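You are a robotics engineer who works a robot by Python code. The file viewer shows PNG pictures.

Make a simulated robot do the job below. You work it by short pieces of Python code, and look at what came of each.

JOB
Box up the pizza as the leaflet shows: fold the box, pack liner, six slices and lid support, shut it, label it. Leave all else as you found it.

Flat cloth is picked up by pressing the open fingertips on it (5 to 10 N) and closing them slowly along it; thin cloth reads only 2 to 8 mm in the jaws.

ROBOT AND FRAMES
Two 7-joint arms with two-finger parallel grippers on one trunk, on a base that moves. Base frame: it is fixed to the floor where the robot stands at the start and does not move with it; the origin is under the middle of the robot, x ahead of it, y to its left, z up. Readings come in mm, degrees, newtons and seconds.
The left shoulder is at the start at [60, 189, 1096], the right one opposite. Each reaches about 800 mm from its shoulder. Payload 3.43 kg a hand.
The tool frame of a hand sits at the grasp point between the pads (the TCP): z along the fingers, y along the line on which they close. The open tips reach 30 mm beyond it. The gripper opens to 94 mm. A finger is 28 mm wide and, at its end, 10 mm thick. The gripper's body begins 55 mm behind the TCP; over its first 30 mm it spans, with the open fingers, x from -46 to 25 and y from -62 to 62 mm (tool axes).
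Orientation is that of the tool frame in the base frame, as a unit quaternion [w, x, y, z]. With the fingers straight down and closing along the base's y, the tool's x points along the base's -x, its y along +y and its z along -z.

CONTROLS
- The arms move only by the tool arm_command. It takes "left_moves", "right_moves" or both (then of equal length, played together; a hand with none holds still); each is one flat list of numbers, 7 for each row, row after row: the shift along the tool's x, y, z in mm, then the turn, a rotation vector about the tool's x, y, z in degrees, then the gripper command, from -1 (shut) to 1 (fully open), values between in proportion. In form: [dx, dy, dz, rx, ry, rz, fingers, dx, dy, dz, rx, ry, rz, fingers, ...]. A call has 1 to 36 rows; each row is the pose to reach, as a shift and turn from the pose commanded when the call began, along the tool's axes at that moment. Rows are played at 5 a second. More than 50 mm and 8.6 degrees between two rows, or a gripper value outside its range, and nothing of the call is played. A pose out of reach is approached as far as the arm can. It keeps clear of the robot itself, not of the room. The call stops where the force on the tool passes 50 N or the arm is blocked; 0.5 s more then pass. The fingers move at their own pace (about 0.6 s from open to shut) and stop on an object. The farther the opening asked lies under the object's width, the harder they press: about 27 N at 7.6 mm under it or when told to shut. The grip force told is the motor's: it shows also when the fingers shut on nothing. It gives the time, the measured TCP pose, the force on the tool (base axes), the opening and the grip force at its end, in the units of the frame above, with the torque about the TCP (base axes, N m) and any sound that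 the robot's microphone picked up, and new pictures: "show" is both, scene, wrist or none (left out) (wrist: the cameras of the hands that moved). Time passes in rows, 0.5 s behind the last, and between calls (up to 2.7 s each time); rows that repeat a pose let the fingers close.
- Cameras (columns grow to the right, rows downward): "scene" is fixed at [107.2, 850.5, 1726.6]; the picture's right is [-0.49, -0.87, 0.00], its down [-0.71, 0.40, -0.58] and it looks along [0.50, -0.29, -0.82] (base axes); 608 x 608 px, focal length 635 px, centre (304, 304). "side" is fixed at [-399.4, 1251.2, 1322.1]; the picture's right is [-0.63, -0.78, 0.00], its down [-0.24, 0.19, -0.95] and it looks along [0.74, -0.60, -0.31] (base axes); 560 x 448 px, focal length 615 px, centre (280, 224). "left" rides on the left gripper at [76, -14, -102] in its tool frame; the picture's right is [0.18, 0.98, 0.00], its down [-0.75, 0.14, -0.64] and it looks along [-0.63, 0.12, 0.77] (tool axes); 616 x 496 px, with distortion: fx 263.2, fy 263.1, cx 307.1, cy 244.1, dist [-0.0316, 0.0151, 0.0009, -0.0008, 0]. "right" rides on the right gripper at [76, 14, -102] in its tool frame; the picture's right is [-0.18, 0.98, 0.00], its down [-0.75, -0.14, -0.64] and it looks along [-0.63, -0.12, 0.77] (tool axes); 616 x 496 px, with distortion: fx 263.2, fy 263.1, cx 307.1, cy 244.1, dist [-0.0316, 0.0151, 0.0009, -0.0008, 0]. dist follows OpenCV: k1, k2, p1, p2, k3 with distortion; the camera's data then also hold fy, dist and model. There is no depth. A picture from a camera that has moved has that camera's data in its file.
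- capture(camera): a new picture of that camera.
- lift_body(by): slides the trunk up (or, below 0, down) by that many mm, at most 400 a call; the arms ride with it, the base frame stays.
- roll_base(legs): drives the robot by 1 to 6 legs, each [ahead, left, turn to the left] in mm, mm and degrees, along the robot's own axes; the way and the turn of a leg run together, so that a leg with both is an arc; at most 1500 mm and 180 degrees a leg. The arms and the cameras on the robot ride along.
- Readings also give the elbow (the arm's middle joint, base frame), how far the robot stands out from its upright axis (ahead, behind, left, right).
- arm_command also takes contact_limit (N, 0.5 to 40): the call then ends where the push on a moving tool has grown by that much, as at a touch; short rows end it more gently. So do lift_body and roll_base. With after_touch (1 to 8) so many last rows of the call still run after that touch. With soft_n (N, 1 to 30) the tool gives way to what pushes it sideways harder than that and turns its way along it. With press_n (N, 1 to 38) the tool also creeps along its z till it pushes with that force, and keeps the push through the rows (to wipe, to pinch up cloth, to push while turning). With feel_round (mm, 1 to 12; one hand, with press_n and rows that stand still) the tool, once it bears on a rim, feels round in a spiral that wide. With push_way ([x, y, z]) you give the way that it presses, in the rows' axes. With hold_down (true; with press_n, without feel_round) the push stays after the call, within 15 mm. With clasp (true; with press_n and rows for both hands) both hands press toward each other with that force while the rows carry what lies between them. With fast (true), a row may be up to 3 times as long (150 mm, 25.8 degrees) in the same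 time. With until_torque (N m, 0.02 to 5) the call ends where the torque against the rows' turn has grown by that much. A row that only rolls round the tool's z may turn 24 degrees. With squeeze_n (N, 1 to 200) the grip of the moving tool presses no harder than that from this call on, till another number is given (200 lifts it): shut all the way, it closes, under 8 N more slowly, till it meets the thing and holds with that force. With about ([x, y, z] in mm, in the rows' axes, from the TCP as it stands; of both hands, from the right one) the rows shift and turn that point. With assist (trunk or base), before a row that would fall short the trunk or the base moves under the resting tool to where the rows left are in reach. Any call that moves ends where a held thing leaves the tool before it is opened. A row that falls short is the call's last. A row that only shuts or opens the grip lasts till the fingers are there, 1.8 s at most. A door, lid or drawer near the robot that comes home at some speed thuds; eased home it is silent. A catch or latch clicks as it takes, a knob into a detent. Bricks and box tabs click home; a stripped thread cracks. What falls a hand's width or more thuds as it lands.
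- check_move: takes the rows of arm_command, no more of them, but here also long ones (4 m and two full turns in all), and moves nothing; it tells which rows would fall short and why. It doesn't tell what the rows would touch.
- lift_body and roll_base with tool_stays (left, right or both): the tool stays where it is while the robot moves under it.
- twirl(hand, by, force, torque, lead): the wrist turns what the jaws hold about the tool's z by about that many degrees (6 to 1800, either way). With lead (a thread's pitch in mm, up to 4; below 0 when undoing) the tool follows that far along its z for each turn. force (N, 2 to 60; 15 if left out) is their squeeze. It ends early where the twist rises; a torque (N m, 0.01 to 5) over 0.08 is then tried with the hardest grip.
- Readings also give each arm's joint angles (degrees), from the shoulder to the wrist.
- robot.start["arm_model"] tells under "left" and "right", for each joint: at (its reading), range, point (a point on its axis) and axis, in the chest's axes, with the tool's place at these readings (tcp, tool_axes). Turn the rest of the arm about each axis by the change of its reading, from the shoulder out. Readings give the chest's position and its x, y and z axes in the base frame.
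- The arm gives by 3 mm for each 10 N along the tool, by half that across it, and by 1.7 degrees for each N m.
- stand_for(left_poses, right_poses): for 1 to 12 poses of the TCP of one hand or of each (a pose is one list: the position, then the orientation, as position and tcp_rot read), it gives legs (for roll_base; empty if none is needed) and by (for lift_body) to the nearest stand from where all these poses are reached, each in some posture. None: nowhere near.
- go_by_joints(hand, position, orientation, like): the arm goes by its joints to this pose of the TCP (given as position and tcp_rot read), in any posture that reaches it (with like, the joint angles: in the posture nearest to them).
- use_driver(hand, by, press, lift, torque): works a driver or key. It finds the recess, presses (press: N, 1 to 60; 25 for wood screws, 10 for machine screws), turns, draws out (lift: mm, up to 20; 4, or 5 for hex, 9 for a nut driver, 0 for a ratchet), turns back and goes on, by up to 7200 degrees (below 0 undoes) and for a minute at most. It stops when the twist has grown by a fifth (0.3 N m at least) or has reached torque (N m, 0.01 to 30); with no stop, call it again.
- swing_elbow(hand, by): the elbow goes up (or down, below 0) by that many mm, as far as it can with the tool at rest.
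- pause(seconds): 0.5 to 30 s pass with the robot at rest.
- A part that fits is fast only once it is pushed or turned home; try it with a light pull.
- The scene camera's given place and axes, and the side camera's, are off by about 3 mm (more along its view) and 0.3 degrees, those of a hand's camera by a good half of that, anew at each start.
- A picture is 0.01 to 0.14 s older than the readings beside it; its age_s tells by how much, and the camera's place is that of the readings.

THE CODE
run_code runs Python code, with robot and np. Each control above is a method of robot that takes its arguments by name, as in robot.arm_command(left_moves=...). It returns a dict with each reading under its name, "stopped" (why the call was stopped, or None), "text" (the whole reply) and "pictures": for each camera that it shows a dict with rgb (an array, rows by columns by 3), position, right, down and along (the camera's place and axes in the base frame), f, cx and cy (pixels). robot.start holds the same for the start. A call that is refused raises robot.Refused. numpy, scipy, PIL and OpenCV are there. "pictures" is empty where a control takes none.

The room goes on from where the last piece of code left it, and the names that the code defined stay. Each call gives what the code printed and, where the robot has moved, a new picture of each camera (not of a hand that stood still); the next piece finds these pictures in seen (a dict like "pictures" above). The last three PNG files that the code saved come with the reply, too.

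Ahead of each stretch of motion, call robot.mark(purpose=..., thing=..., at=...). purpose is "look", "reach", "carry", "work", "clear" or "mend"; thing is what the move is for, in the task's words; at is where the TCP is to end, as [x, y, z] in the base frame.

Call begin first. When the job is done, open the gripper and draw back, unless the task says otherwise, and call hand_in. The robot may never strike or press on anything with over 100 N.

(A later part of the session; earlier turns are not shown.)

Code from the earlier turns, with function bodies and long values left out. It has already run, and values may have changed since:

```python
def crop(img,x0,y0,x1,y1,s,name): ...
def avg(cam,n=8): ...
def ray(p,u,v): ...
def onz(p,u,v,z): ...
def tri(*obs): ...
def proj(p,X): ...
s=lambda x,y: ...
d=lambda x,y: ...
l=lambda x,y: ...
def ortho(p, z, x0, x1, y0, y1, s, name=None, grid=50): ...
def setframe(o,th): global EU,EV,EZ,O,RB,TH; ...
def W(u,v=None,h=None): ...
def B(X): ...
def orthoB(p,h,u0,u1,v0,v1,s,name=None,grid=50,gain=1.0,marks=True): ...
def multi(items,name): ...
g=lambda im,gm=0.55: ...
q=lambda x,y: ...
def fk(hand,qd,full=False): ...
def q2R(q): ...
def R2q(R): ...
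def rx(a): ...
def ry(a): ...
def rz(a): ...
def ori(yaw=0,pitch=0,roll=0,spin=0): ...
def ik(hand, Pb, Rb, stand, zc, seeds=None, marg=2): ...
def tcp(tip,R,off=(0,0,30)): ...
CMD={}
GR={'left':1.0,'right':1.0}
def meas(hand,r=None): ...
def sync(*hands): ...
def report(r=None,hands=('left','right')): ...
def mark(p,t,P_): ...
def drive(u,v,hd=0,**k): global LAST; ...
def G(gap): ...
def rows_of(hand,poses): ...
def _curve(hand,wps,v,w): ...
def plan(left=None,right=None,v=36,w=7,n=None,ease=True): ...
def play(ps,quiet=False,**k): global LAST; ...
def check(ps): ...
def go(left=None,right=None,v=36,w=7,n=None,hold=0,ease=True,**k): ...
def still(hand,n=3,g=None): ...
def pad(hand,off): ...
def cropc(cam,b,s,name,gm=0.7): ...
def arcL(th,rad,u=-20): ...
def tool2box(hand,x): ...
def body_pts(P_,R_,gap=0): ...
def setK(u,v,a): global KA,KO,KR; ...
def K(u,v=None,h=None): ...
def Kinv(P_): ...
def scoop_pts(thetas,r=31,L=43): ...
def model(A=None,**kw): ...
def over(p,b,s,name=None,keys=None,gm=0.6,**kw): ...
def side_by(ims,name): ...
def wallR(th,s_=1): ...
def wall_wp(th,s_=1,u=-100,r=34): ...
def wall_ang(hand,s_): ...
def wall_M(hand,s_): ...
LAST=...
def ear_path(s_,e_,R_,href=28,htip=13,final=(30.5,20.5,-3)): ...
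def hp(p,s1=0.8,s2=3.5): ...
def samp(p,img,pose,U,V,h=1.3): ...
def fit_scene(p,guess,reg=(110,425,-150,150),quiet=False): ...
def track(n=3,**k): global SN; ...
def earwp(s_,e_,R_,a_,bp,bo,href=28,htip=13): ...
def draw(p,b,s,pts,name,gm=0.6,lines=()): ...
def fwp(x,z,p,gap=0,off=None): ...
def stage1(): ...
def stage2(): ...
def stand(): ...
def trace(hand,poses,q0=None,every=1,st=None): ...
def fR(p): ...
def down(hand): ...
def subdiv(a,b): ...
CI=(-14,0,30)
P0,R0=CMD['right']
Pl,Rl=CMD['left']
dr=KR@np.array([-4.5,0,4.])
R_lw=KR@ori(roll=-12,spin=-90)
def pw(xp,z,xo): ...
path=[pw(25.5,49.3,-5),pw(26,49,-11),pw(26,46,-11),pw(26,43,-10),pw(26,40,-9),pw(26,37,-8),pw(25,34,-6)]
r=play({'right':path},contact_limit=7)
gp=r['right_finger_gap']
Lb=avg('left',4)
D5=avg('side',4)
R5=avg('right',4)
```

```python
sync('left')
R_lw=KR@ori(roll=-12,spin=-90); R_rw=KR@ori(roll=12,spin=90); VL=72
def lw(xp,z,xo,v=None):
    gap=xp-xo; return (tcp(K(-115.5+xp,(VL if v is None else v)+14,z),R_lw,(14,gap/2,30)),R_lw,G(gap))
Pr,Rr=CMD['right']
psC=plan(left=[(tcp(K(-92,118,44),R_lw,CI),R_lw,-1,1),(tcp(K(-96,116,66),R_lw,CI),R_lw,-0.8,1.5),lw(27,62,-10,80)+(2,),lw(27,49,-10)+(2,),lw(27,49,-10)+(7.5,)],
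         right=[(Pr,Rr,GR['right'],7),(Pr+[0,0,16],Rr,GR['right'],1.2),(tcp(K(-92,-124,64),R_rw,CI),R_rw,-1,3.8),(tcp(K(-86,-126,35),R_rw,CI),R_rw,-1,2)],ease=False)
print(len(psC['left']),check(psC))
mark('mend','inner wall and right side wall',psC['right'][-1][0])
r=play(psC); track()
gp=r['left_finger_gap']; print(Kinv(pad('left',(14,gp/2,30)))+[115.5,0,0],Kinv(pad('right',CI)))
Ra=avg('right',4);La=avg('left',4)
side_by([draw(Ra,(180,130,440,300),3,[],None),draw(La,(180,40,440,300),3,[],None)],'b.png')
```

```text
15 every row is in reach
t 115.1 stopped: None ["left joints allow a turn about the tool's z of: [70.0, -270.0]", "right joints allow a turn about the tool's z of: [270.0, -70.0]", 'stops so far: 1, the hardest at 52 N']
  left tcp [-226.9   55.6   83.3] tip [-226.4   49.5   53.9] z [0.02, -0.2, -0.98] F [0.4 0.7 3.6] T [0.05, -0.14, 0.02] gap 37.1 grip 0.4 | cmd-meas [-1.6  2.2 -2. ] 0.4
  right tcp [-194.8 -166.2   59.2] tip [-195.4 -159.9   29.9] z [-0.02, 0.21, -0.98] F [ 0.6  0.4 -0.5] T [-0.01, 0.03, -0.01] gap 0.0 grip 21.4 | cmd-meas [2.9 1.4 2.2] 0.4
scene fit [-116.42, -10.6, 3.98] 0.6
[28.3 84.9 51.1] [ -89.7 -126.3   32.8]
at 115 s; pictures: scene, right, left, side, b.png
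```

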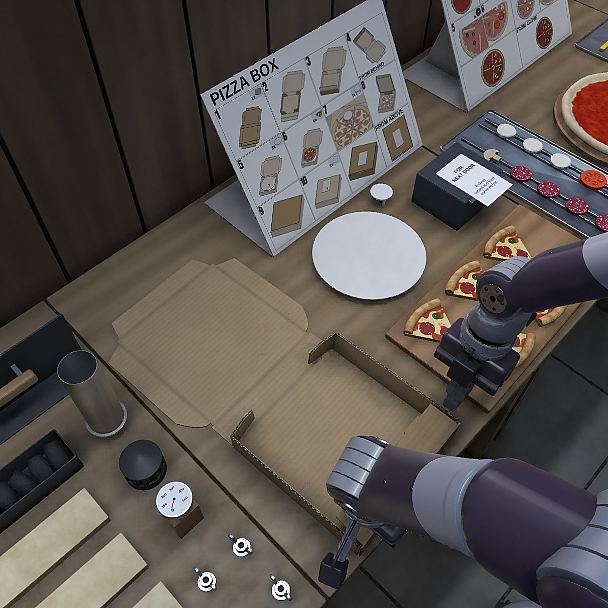

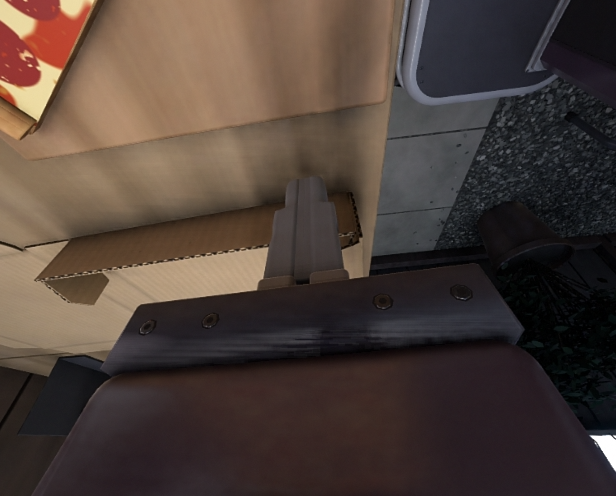

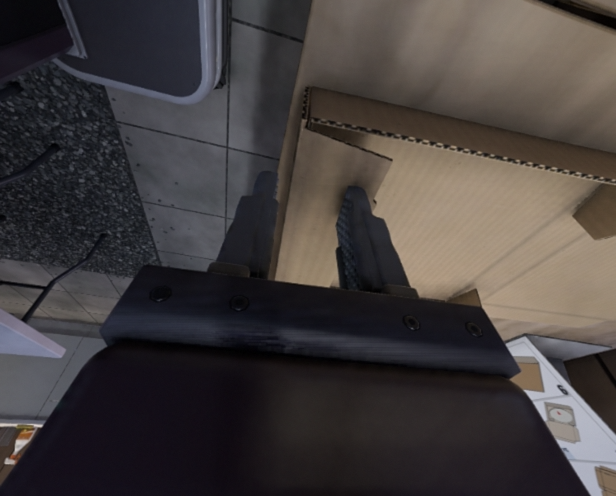

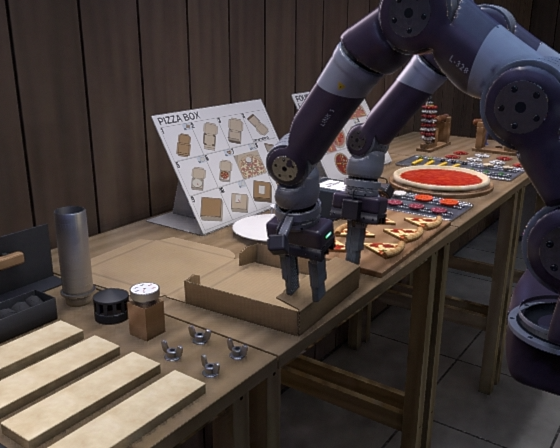

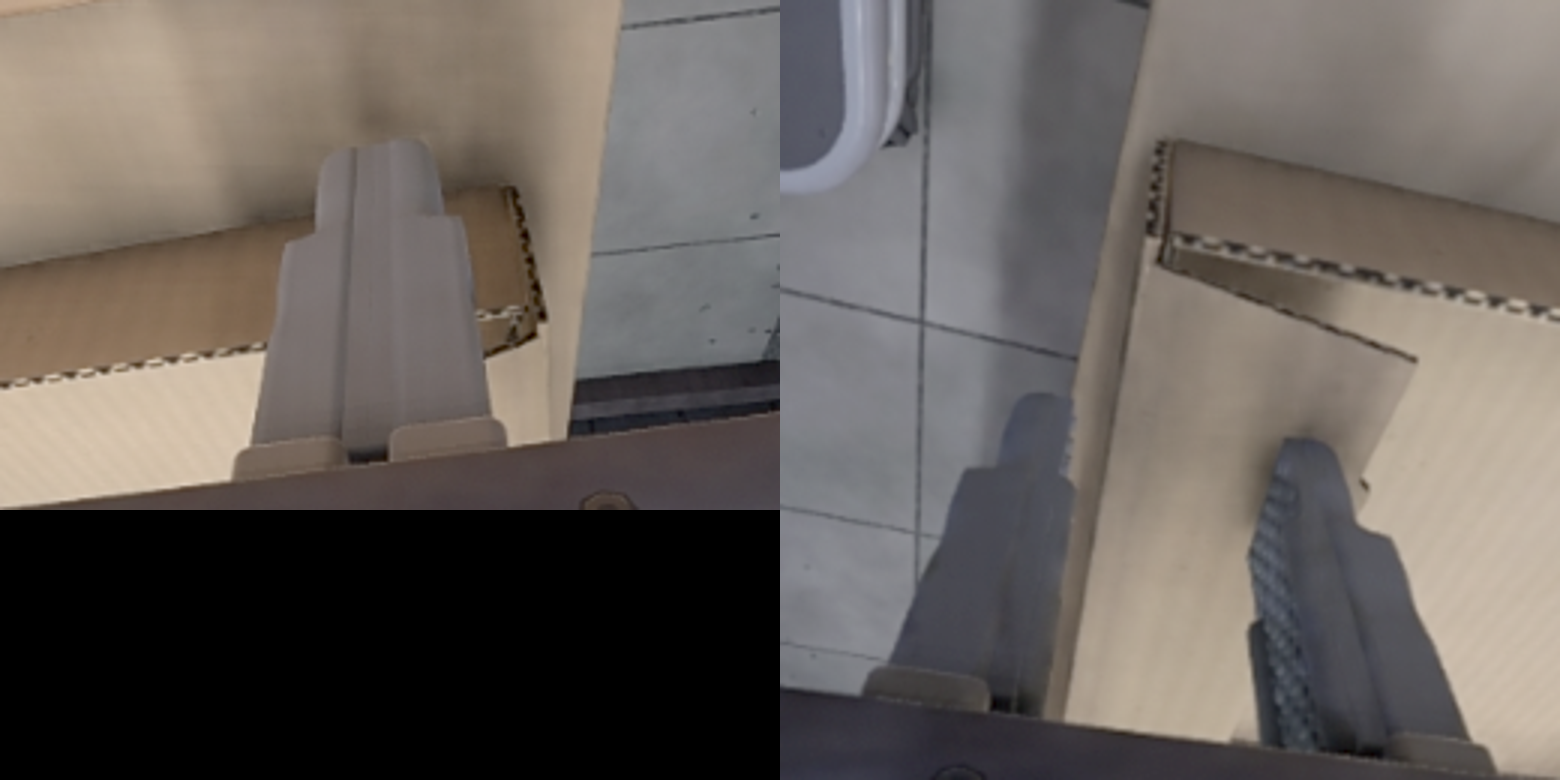

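```python
sync('right')
R_rw=KR@ori(roll=12,spin=90)
mark('mend','right side wall and its front ear',tcp(K(-86,-110,35),R_rw,CI))
r=play({'right':[(tcp(K(-88,v_,36),R_rw,CI),R_rw,-1) for v_ in (-121,-116,-112.5,-110)]})
track();print(Kinv(pad('left',(14,gp/2,30)))+[115.5,0,0],Kinv(pad('right',CI)))
Ra=avg('right',4);La=avg('left',4)
side_by([draw(Ra,(250,150,400,280),5,[],None),draw(La,(250,60,420,230),4,[],None)],'b.png')
```

```text
t 116.1 stopped: None ["right joints allow a turn about the tool's z of: [270.0, -70.0]", 'stops so far: 1, the hardest at 52 N']
  left tcp [-226.9   55.6   83.2] tip [-226.4   49.6   53.8] z [0.02, -0.2, -0.98] F [-0.1  2.6  3.6] T [0.14, -0.14, 0.07] gap 37.0 grip 0.6 | cmd-meas [-1.6  2.2 -1.9] 0.6
  right tcp [-194.  -151.2   62.9] tip [-194.4 -145.1   33.5] z [-0.02, 0.21, -0.98] F [-1.  -4.2  0.4] T [-0.12, 0.02, -0.01] gap 0.0 grip 21.2 | cmd-meas [-0.5  1.5 -0.5] 0.3
scene fit [-116.58, -10.28, 3.93] 0.6
[28.4 84.6 51. ] [ -87.4 -112.    36.4]
at 116 s; pictures: scene, right, side, b.png
```

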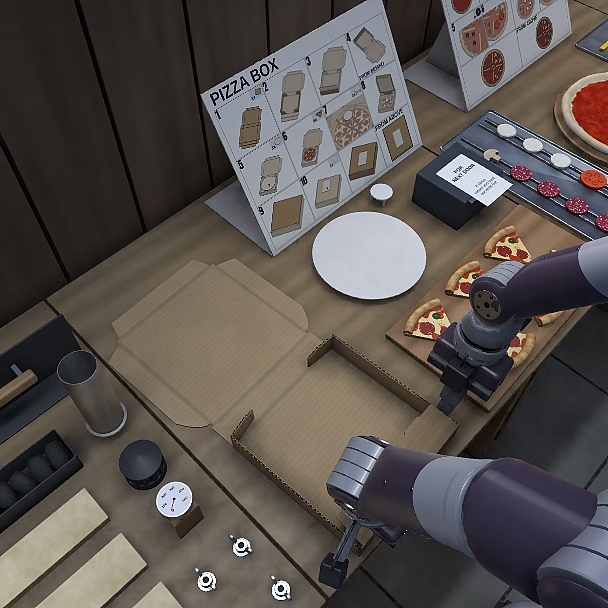

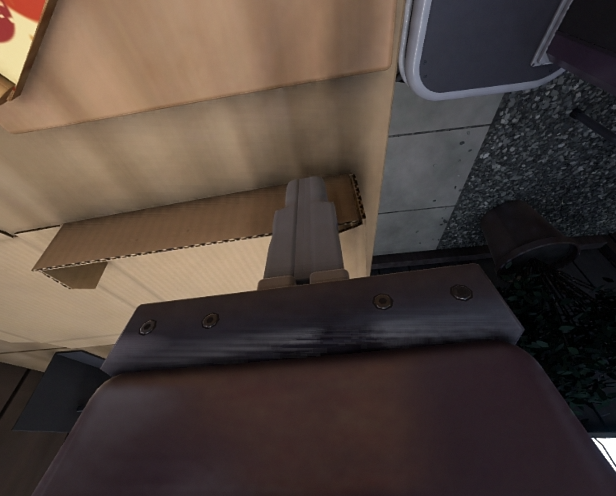

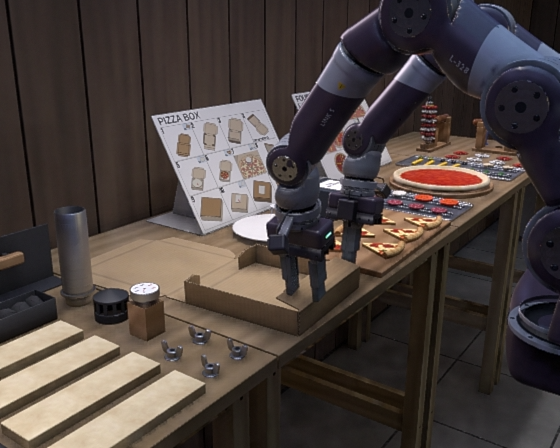

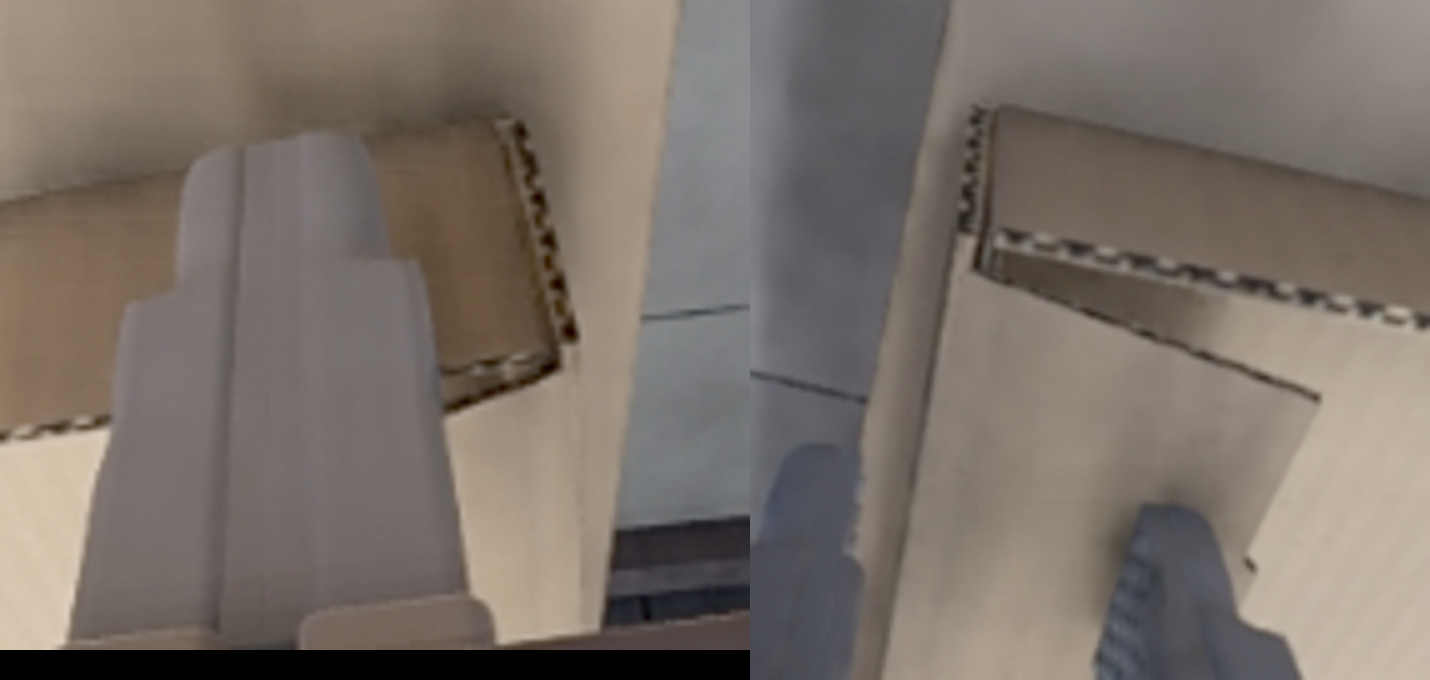

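```python
R_lw=KR@ori(roll=-12,spin=-90); VL=71
P0,R0=CMD['right']; pr=(P0+KR@[0,-1.5,0],R0,-1)
path=[lw(27,45,-9),lw(27,40,-8),lw(27,34,-7),lw(26.5,28,-5),lw(24,22,-3.5)]
mark('work','fold the inner wall down to its slots',path[-1][0])
r=play({'left':path,'right':[pr]*5},contact_limit=13)
gp=r['left_finger_gap']; GR['left']=G(gp)
track();print(Kinv(pad('left',(14,gp/2,30)))+[115.5,0,0],Kinv(pad('left',(14,-gp/2,30)))+[115.5,0,0],Kinv(pad('right',CI)))
Ra=avg('right',4);La=avg('left',4)
side_by([draw(Ra,(250,150,400,280),5,[],None),draw(La,(230,40,420,290),3.4,[],None)],'b.png')
```

```text
t 118.0 stopped: stopped in row 5 (left hand): the force on the tool changed by as much as was asked; the commanded pose now lies on the row's line, as far along as the tool got ["left joints allow a turn about the tool's z of: [70.0, -270.0]", "right joints allow a turn about the tool's z of: [270.0, -70.0]", 'stops so far: 1, the hardest at 52 N', "stopped in row 5 (left hand): the force on the tool changed by as much as was asked; the commanded pose now lies on the row's line, as far along as the tool got"]
  left tcp [-225.5   54.7   63.9] tip [-224.9   48.5   34.5] z [0.02, -0.2, -0.98] F [ 0.4  0.7 -0.4] T [0.02, -0.1, -0.03] gap 30.0 grip 4.3 | cmd-meas [0. 0. 0.] 0.0
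  right tcp [-193.2 -151.5   62.9] tip [-193.7 -145.3   33.6] z [-0.01, 0.21, -0.98] F [ 0.7 -0.6  0.6] T [-0.01, 0.0, 0.01] gap 0.0 grip 21.4 | cmd-meas [0. 0. 0.] 0.0
scene fit [-116.51, -10.42, 4.1] 0.61
[26.5 83.8 31.7] [-3.5 83.8 31.6] [ -87.  -111.8   36.5]
at 118 s; pictures: scene, left, side, b.png
```

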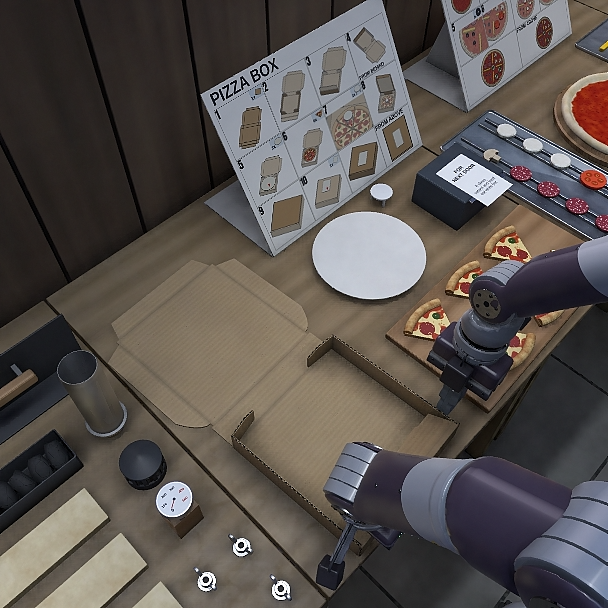

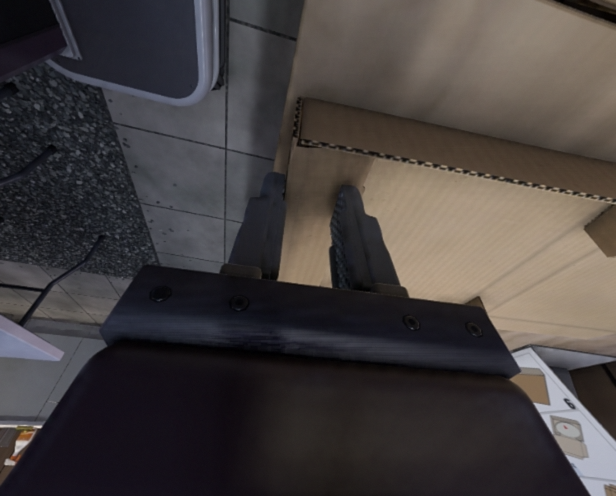

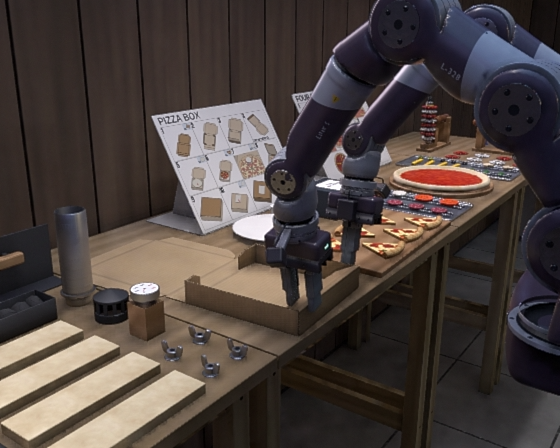

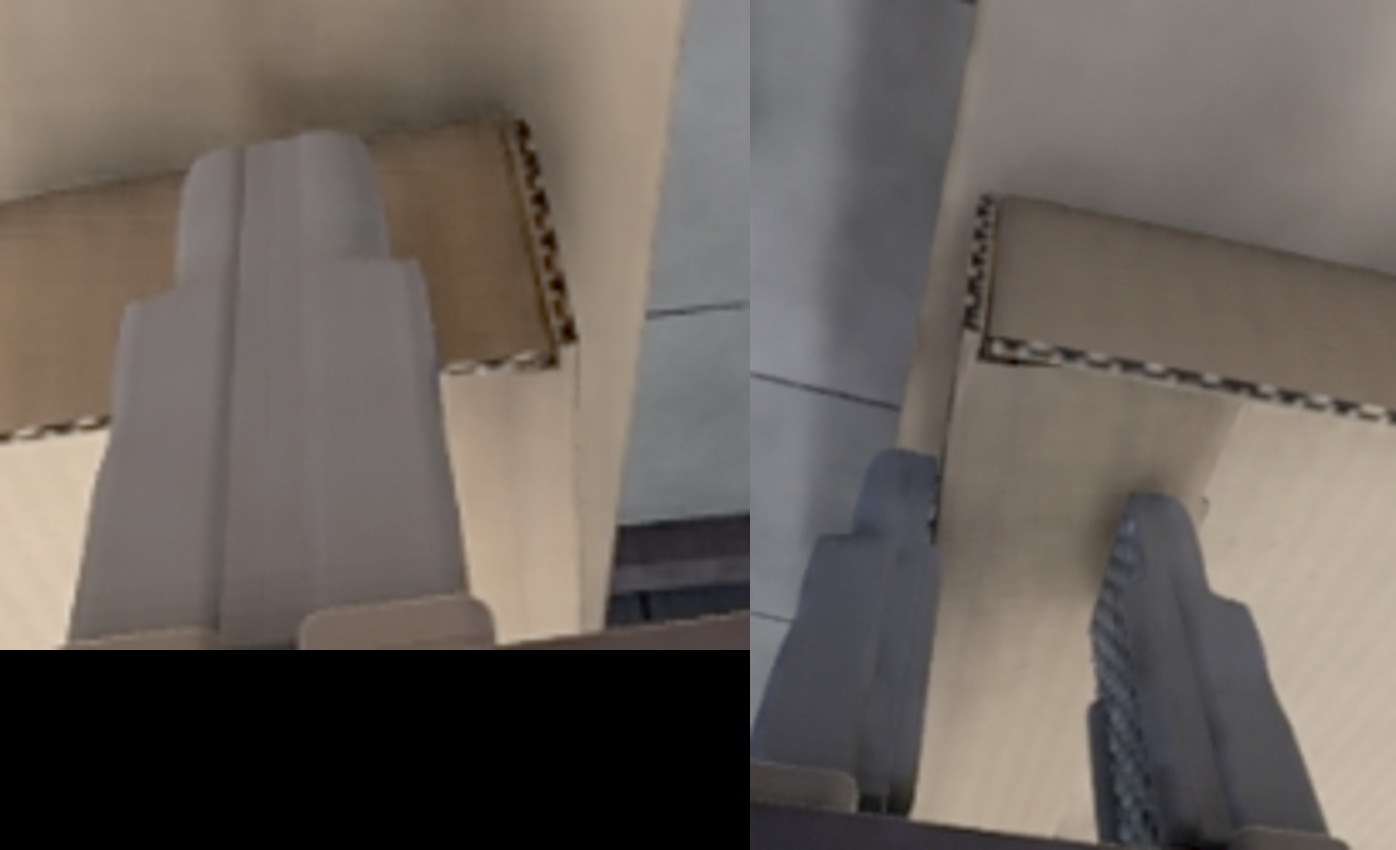

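```python
R_lw=KR@ori(roll=-12,spin=-90); VL=70
path=[lw(24,27,-3.5),lw(21,23.5,-3),lw(17,21,-2.5),lw(13,19.5,-2),lw(10,19,-1.5),lw(7,19,0),lw(3.5,19,3.5)]
mark('work','press the inner wall against the ears',path[-1][0])
r=play({'left':path})
gp=r['left_finger_gap']
track();print(Kinv(pad('left',(14,gp/2,30)))+[115.5,0,0],Kinv(pad('left',(14,-gp/2,30)))+[115.5,0,0],Kinv(pad('right',CI)))
Ra=avg('right',4);La=avg('left',4)
side_by([draw(Ra,(250,150,400,280),5,[],None),draw(La,(230,40,420,290),3.4,[],None)],'b.png')
```

```text
t 119.5 stopped: None ["left joints allow a turn about the tool's z of: [70.0, -270.0]", 'stops so far: 1, the hardest at 52 N']
  left tcp [-230.4   55.1   59.5] tip [-229.7   48.8   30.2] z [0.02, -0.21, -0.98] F [ 2.9 -1.5 19.3] T [-0.06, -0.16, -0.26] gap 15.0 grip 27.2 | cmd-meas [-2.9 -0.7 -8.2] 0.6
  right tcp [-193.6 -151.9   62.8] tip [-194.1 -145.7   33.5] z [-0.01, 0.21, -0.98] F [-0.  -1.1  0.3] T [-0.01, -0.01, 0.02] gap 0.0 grip 21.6 | cmd-meas [0.4 0.4 0.1] 0.0
scene fit [-115.18, -9.44, 4.16] 0.6
[13.  83.6 27.3] [-2.  83.7 27.2] [ -89.  -113.    36.4]
at 120 s; pictures: scene, left, side, b.png
```

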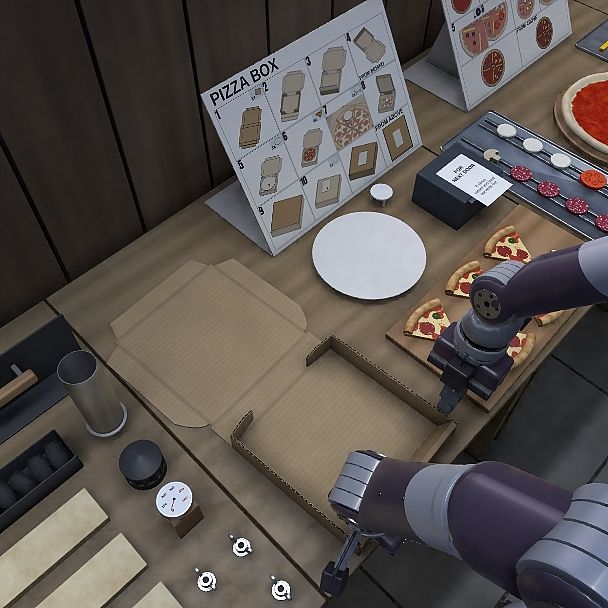

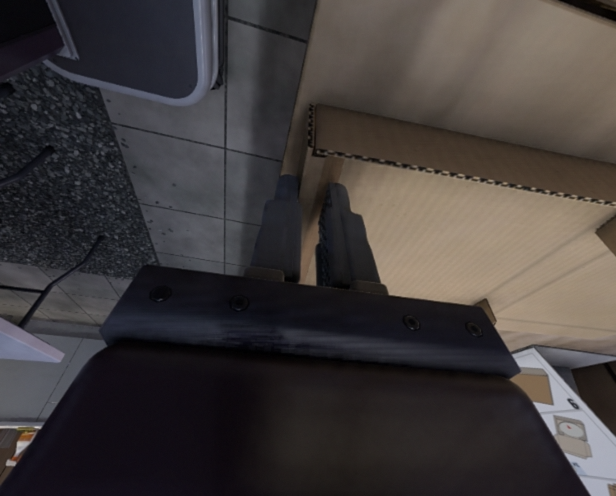

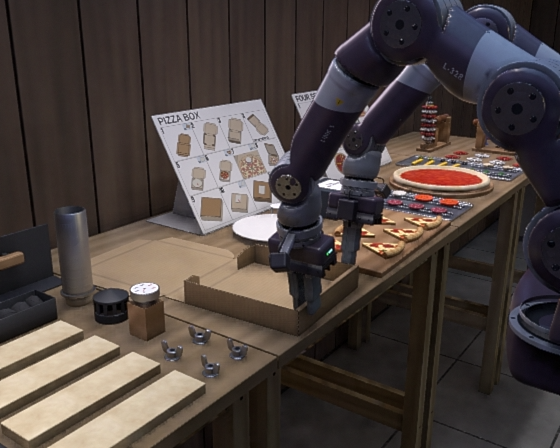

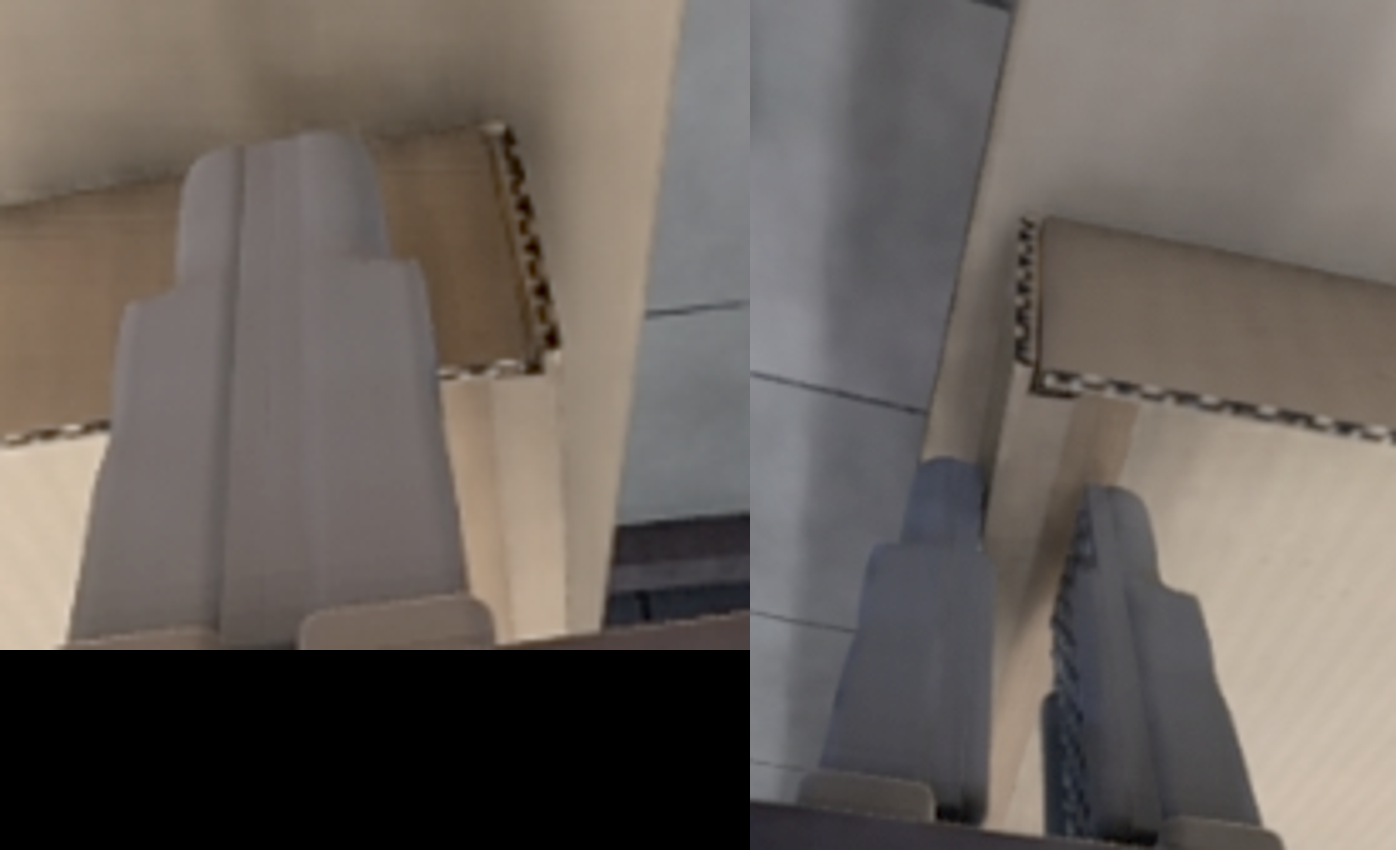

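```python
R_rw=KR@ori(roll=12,spin=90)
def rw(xp,z,xo,v=-58):
    gap=xp-xo; return (tcp(K(-115.5+xp,v-14,z),R_rw,(14,-gap/2,30)),R_rw,G(gap))
Pl,Rl=CMD['left']; pl=(Pl+KR@[2.5,0,7.5],Rl,-1)
psD=plan(right=[(tcp(K(-90,-118,46),R_rw,CI),R_rw,-1,1),(tcp(K(-96,-112,62),R_rw,CI),R_rw,-0.8,1.2),rw(31,58,-12,-66)+(2,),rw(31,36,-12)+(1.5,),rw(31,6,-12)+(2.3,)],left=[pl+(2,),pl+(6,)])
print(check(psD))
mark('reach','front wall at the right tab',psD['right'][-1][0])
r=play(psD); track(); gp=r['right_finger_gap']
print(Kinv(pad('right',(14,-gp/2,30)))+[115.5,0,0],Kinv(pad('right',(14,gp/2,30)))+[115.5,0,0])
Ra=avg('right',4);La=avg('left',4)
side_by([draw(Ra,(180,40,420,290),3.4,[],None),draw(La,(230,40,420,290),3.4,[],None)],'b.png')
```

```text
every row is in reach
t 121.6 stopped: None ["left joints allow a turn about the tool's z of: [70.0, -270.0]", "right joints allow a turn about the tool's z of: [260.0, -80.0]", 'stops so far: 1, the hardest at 52 N']
  left tcp [-230.7   55.1   59.6] tip [-230.1   48.9   30.2] z [0.02, -0.21, -0.98] F [-0.1 -1.1  2.6] T [0.2, -0.34, -0.09] gap 14.9 grip 26.8 | cmd-meas [-0.1 -0.5 -0.8] 0.5
  right tcp [-217.2  -84.5   37.2] tip [-217.7  -78.3    7.8] z [-0.02, 0.21, -0.98] F [ 0.3 -0.2  0.2] T [0.02, -0.01, 0.0] gap 43.0 grip 0.1 | cmd-meas [ 1.6 -0.5  1.1] 0.2
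scene fit [-115.34, -9.07, 4.31] 0.6
[ 29.4 -71.6   4.9] [-13.6 -71.5   5. ]
at 122 s; pictures: scene, right, side, b.png
```

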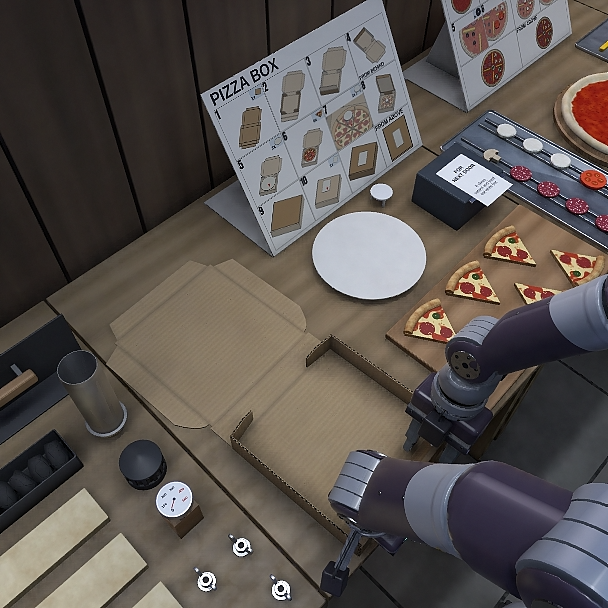

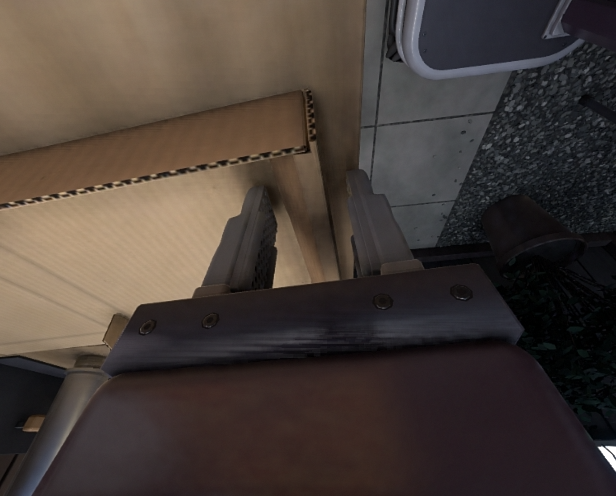

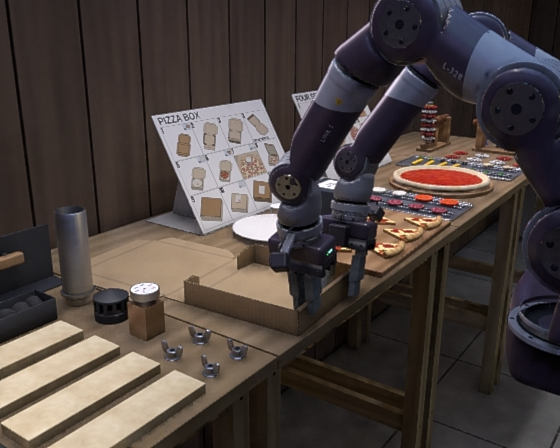

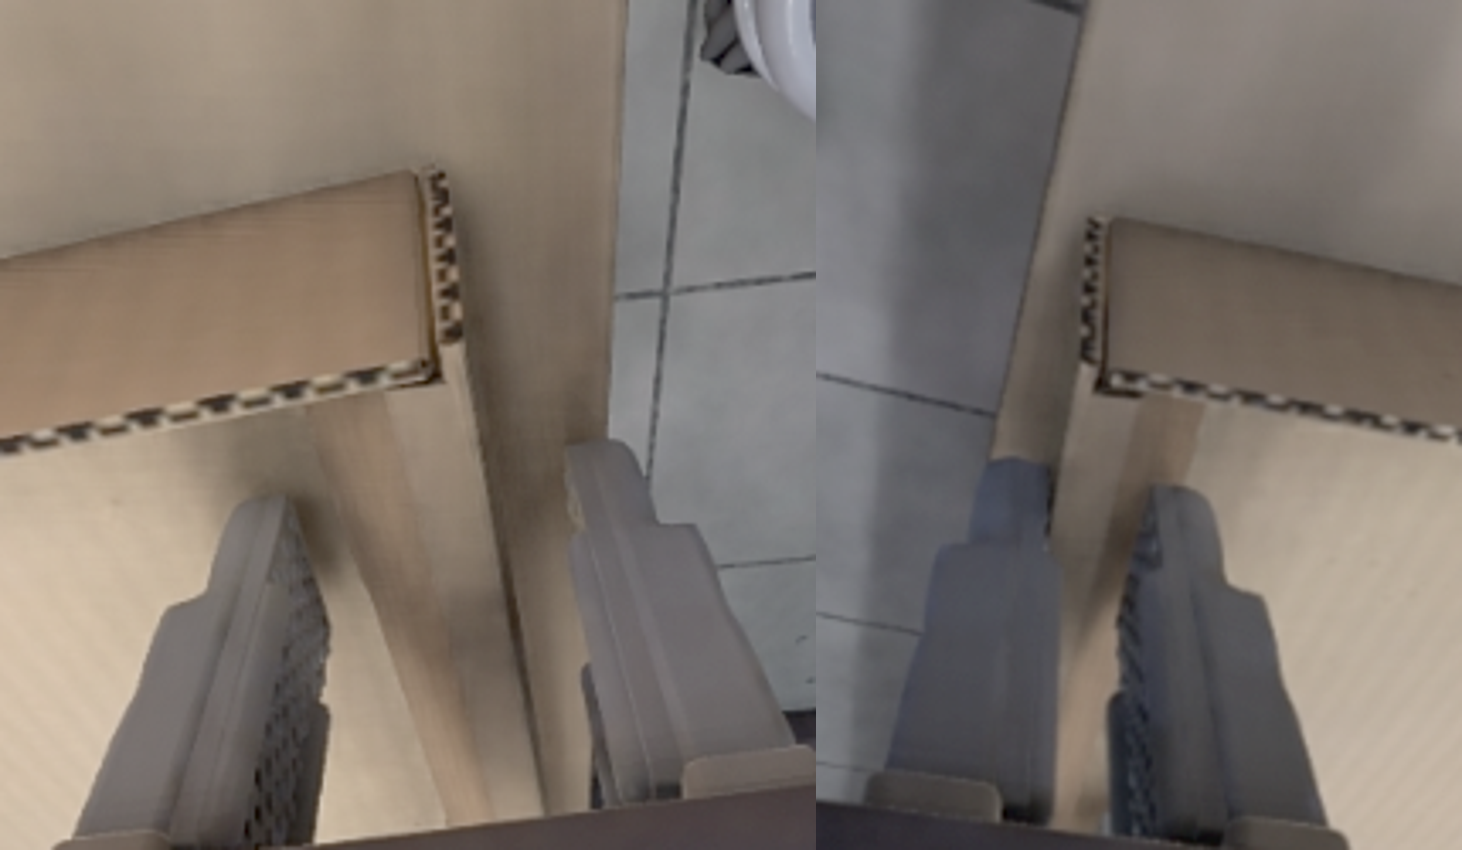

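```python
sync('right'); R_rw=KR@ori(roll=12,spin=90); R_lw=KR@ori(roll=-12,spin=-90); VL=70
mark('work','press the inner wall against the ears',rw(4,5,4)[0])
r=play({'right':[rw(26,5,-7),rw(21,5,-3),rw(15,5,-1),rw(9,5.3,2),rw(4,5.5,4),rw(4,5.5,4),rw(4,5.5,4)],
        'left':[pl,pl,lw(17,27,-4),lw(20,25,-6),lw(22,18,-7),lw(23,11,-7),lw(23,7,-7)]})
track(); gp=r['right_finger_gap']
print(Kinv(pad('right',(14,-gp/2,30)))+[115.5,0,0],Kinv(pad('right',(14,gp/2,30)))+[115.5,0,0]); gp=r['left_finger_gap']
print(Kinv(pad('left',(14,gp/2,30)))+[115.5,0,0],Kinv(pad('left',(14,-gp/2,30)))+[115.5,0,0])
Ra=avg('right',4);La=avg('left',4)
side_by([draw(Ra,(180,40,420,290),3.4,[],None),draw(La,(230,40,420,290),3.4,[],None)],'b.png')
```

```text
t 123.5 stopped: None ["left joints allow a turn about the tool's z of: [70.0, -280.0]", "right joints allow a turn about the tool's z of: [260.0, -80.0]", 'stops so far: 1, the hardest at 52 N']
  left tcp [-226.    56.2   36.8] tip [-225.6   49.9    7.5] z [0.01, -0.21, -0.98] F [-0.   0.3  0.2] T [-0.02, -0.0, -0.02] gap 28.9 grip 0.1 | cmd-meas [-1.9 -0.6  2.5] 0.3
  right tcp [-218.6  -85.    40.2] tip [-218.2  -78.8   10.8] z [0.02, 0.2, -0.98] F [-0.6  0.7  3.6] T [0.08, -0.92, 0.14] gap 19.8 grip 23.4 | cmd-meas [-2.4 -0.3 -2.4] 1.9
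scene fit [-115.31, -8.48, 4.42] 0.61
[ 17.2 -72.4   8.3] [ -2.6 -72.4   7.7]
[24.5 83.8  4.5] [-4.4 84.   4.6]
at 124 s; pictures: scene, right, left, side, b.png
```

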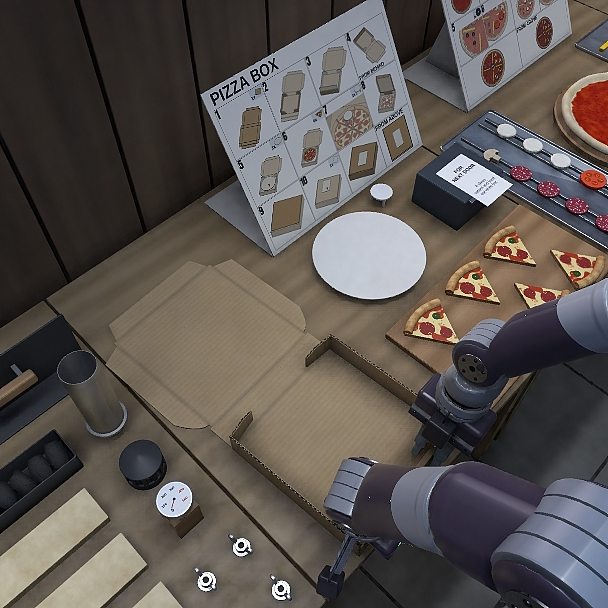

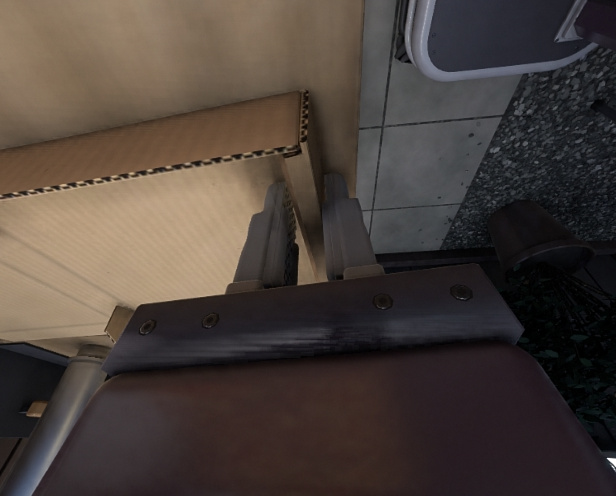

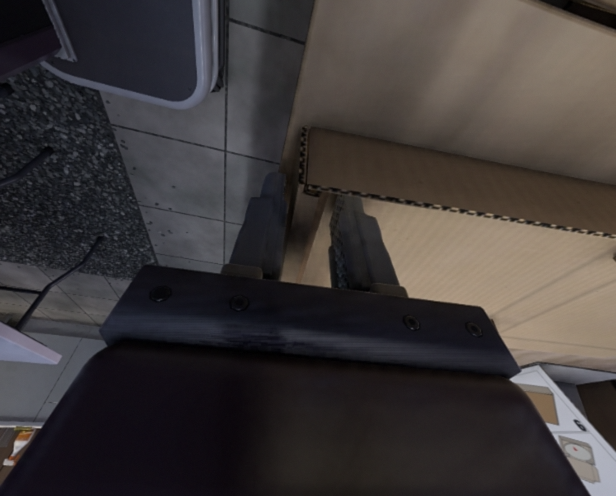

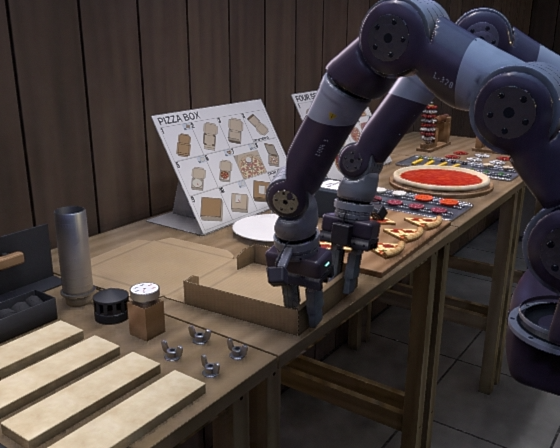

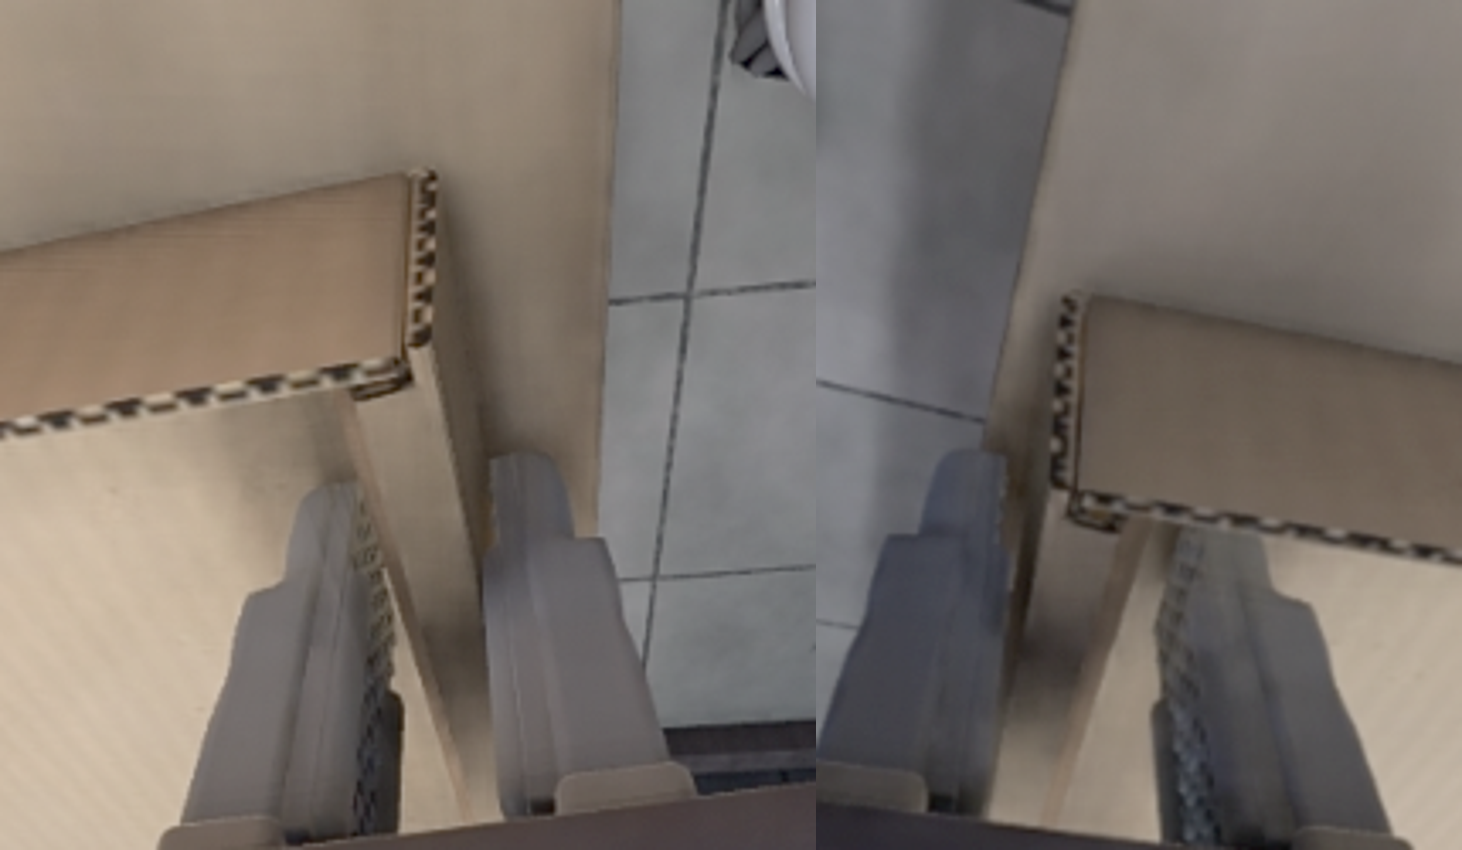

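```python
sync('left'); R_lw=KR@ori(roll=-12,spin=-90)
Pr,Rr=CMD['right']; tipr=Pr+Rr@[0,0,30]; Rr2=KR@ori(pitch=3.5,roll=12,spin=90)
pr=(tcp(tipr+[0,0,2],Rr2),Rr2,-1)
mark('work','press the inner wall against the ears',lw(4,6,4)[0])
r=play({'left':[lw(20,5,-3),lw(13,5.5,-1),lw(4.5,6.5,4.5),lw(4,6.5,4),lw(4,6.5,4),lw(4,6.5,4)],'right':[(Pr,Rr,-1),(Pr,Rr,-1),pr,pr,pr,pr]})
def wallinfo():
    track(); gp=LAST['right_finger_gap']
    print(Kinv(pad('right',(14,-gp/2,30)))+[115.5,0,0],Kinv(pad('right',(14,gp/2,30)))+[115.5,0,0]); gp=LAST['left_finger_gap']
    print(Kinv(pad('left',(14,gp/2,30)))+[115.5,0,0],Kinv(pad('left',(14,-gp/2,30)))+[115.5,0,0])
    Ra=avg('right',4);La=avg('left',4)
    side_by([draw(Ra,(220,70,400,290),4,[],None),draw(La,(230,100,400,290),4,[],None)],'b.png')
wallinfo()
```

```text
t 124.8 stopped: None ["left joints allow a turn about the tool's z of: [70.0, -280.0]", "right joints allow a turn about the tool's z of: [260.0, -80.0]", 'stops so far: 1, the hardest at 52 N']
  left tcp [-233.4   55.4   39.3] tip [-233.    49.2   10. ] z [0.01, -0.21, -0.98] F [ 2.1 -1.8 -0.7] T [0.26, -0.06, 0.08] gap 13.1 grip 24.7 | cmd-meas [ 1.5  0.3 -0.5] 0.1
  right tcp [-220.8  -86.1   39.3] tip [-219.6  -79.8   10. ] z [0.04, 0.21, -0.98] F [-1.3  2.3  0.2] T [-0.17, 0.15, 0.15] gap 12.7 grip 26.8 | cmd-meas [-2.1  0.6  0.4] 0.3
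scene fit [-113.05, -9.14, 4.24] 0.62
[ 10.  -72.8   7.4] [ -2.7 -72.7   6.8]
[ 6.5 84.3  7. ] [-6.6 84.2  7.1]
at 125 s; pictures: scene, right, left, side, b.png
```

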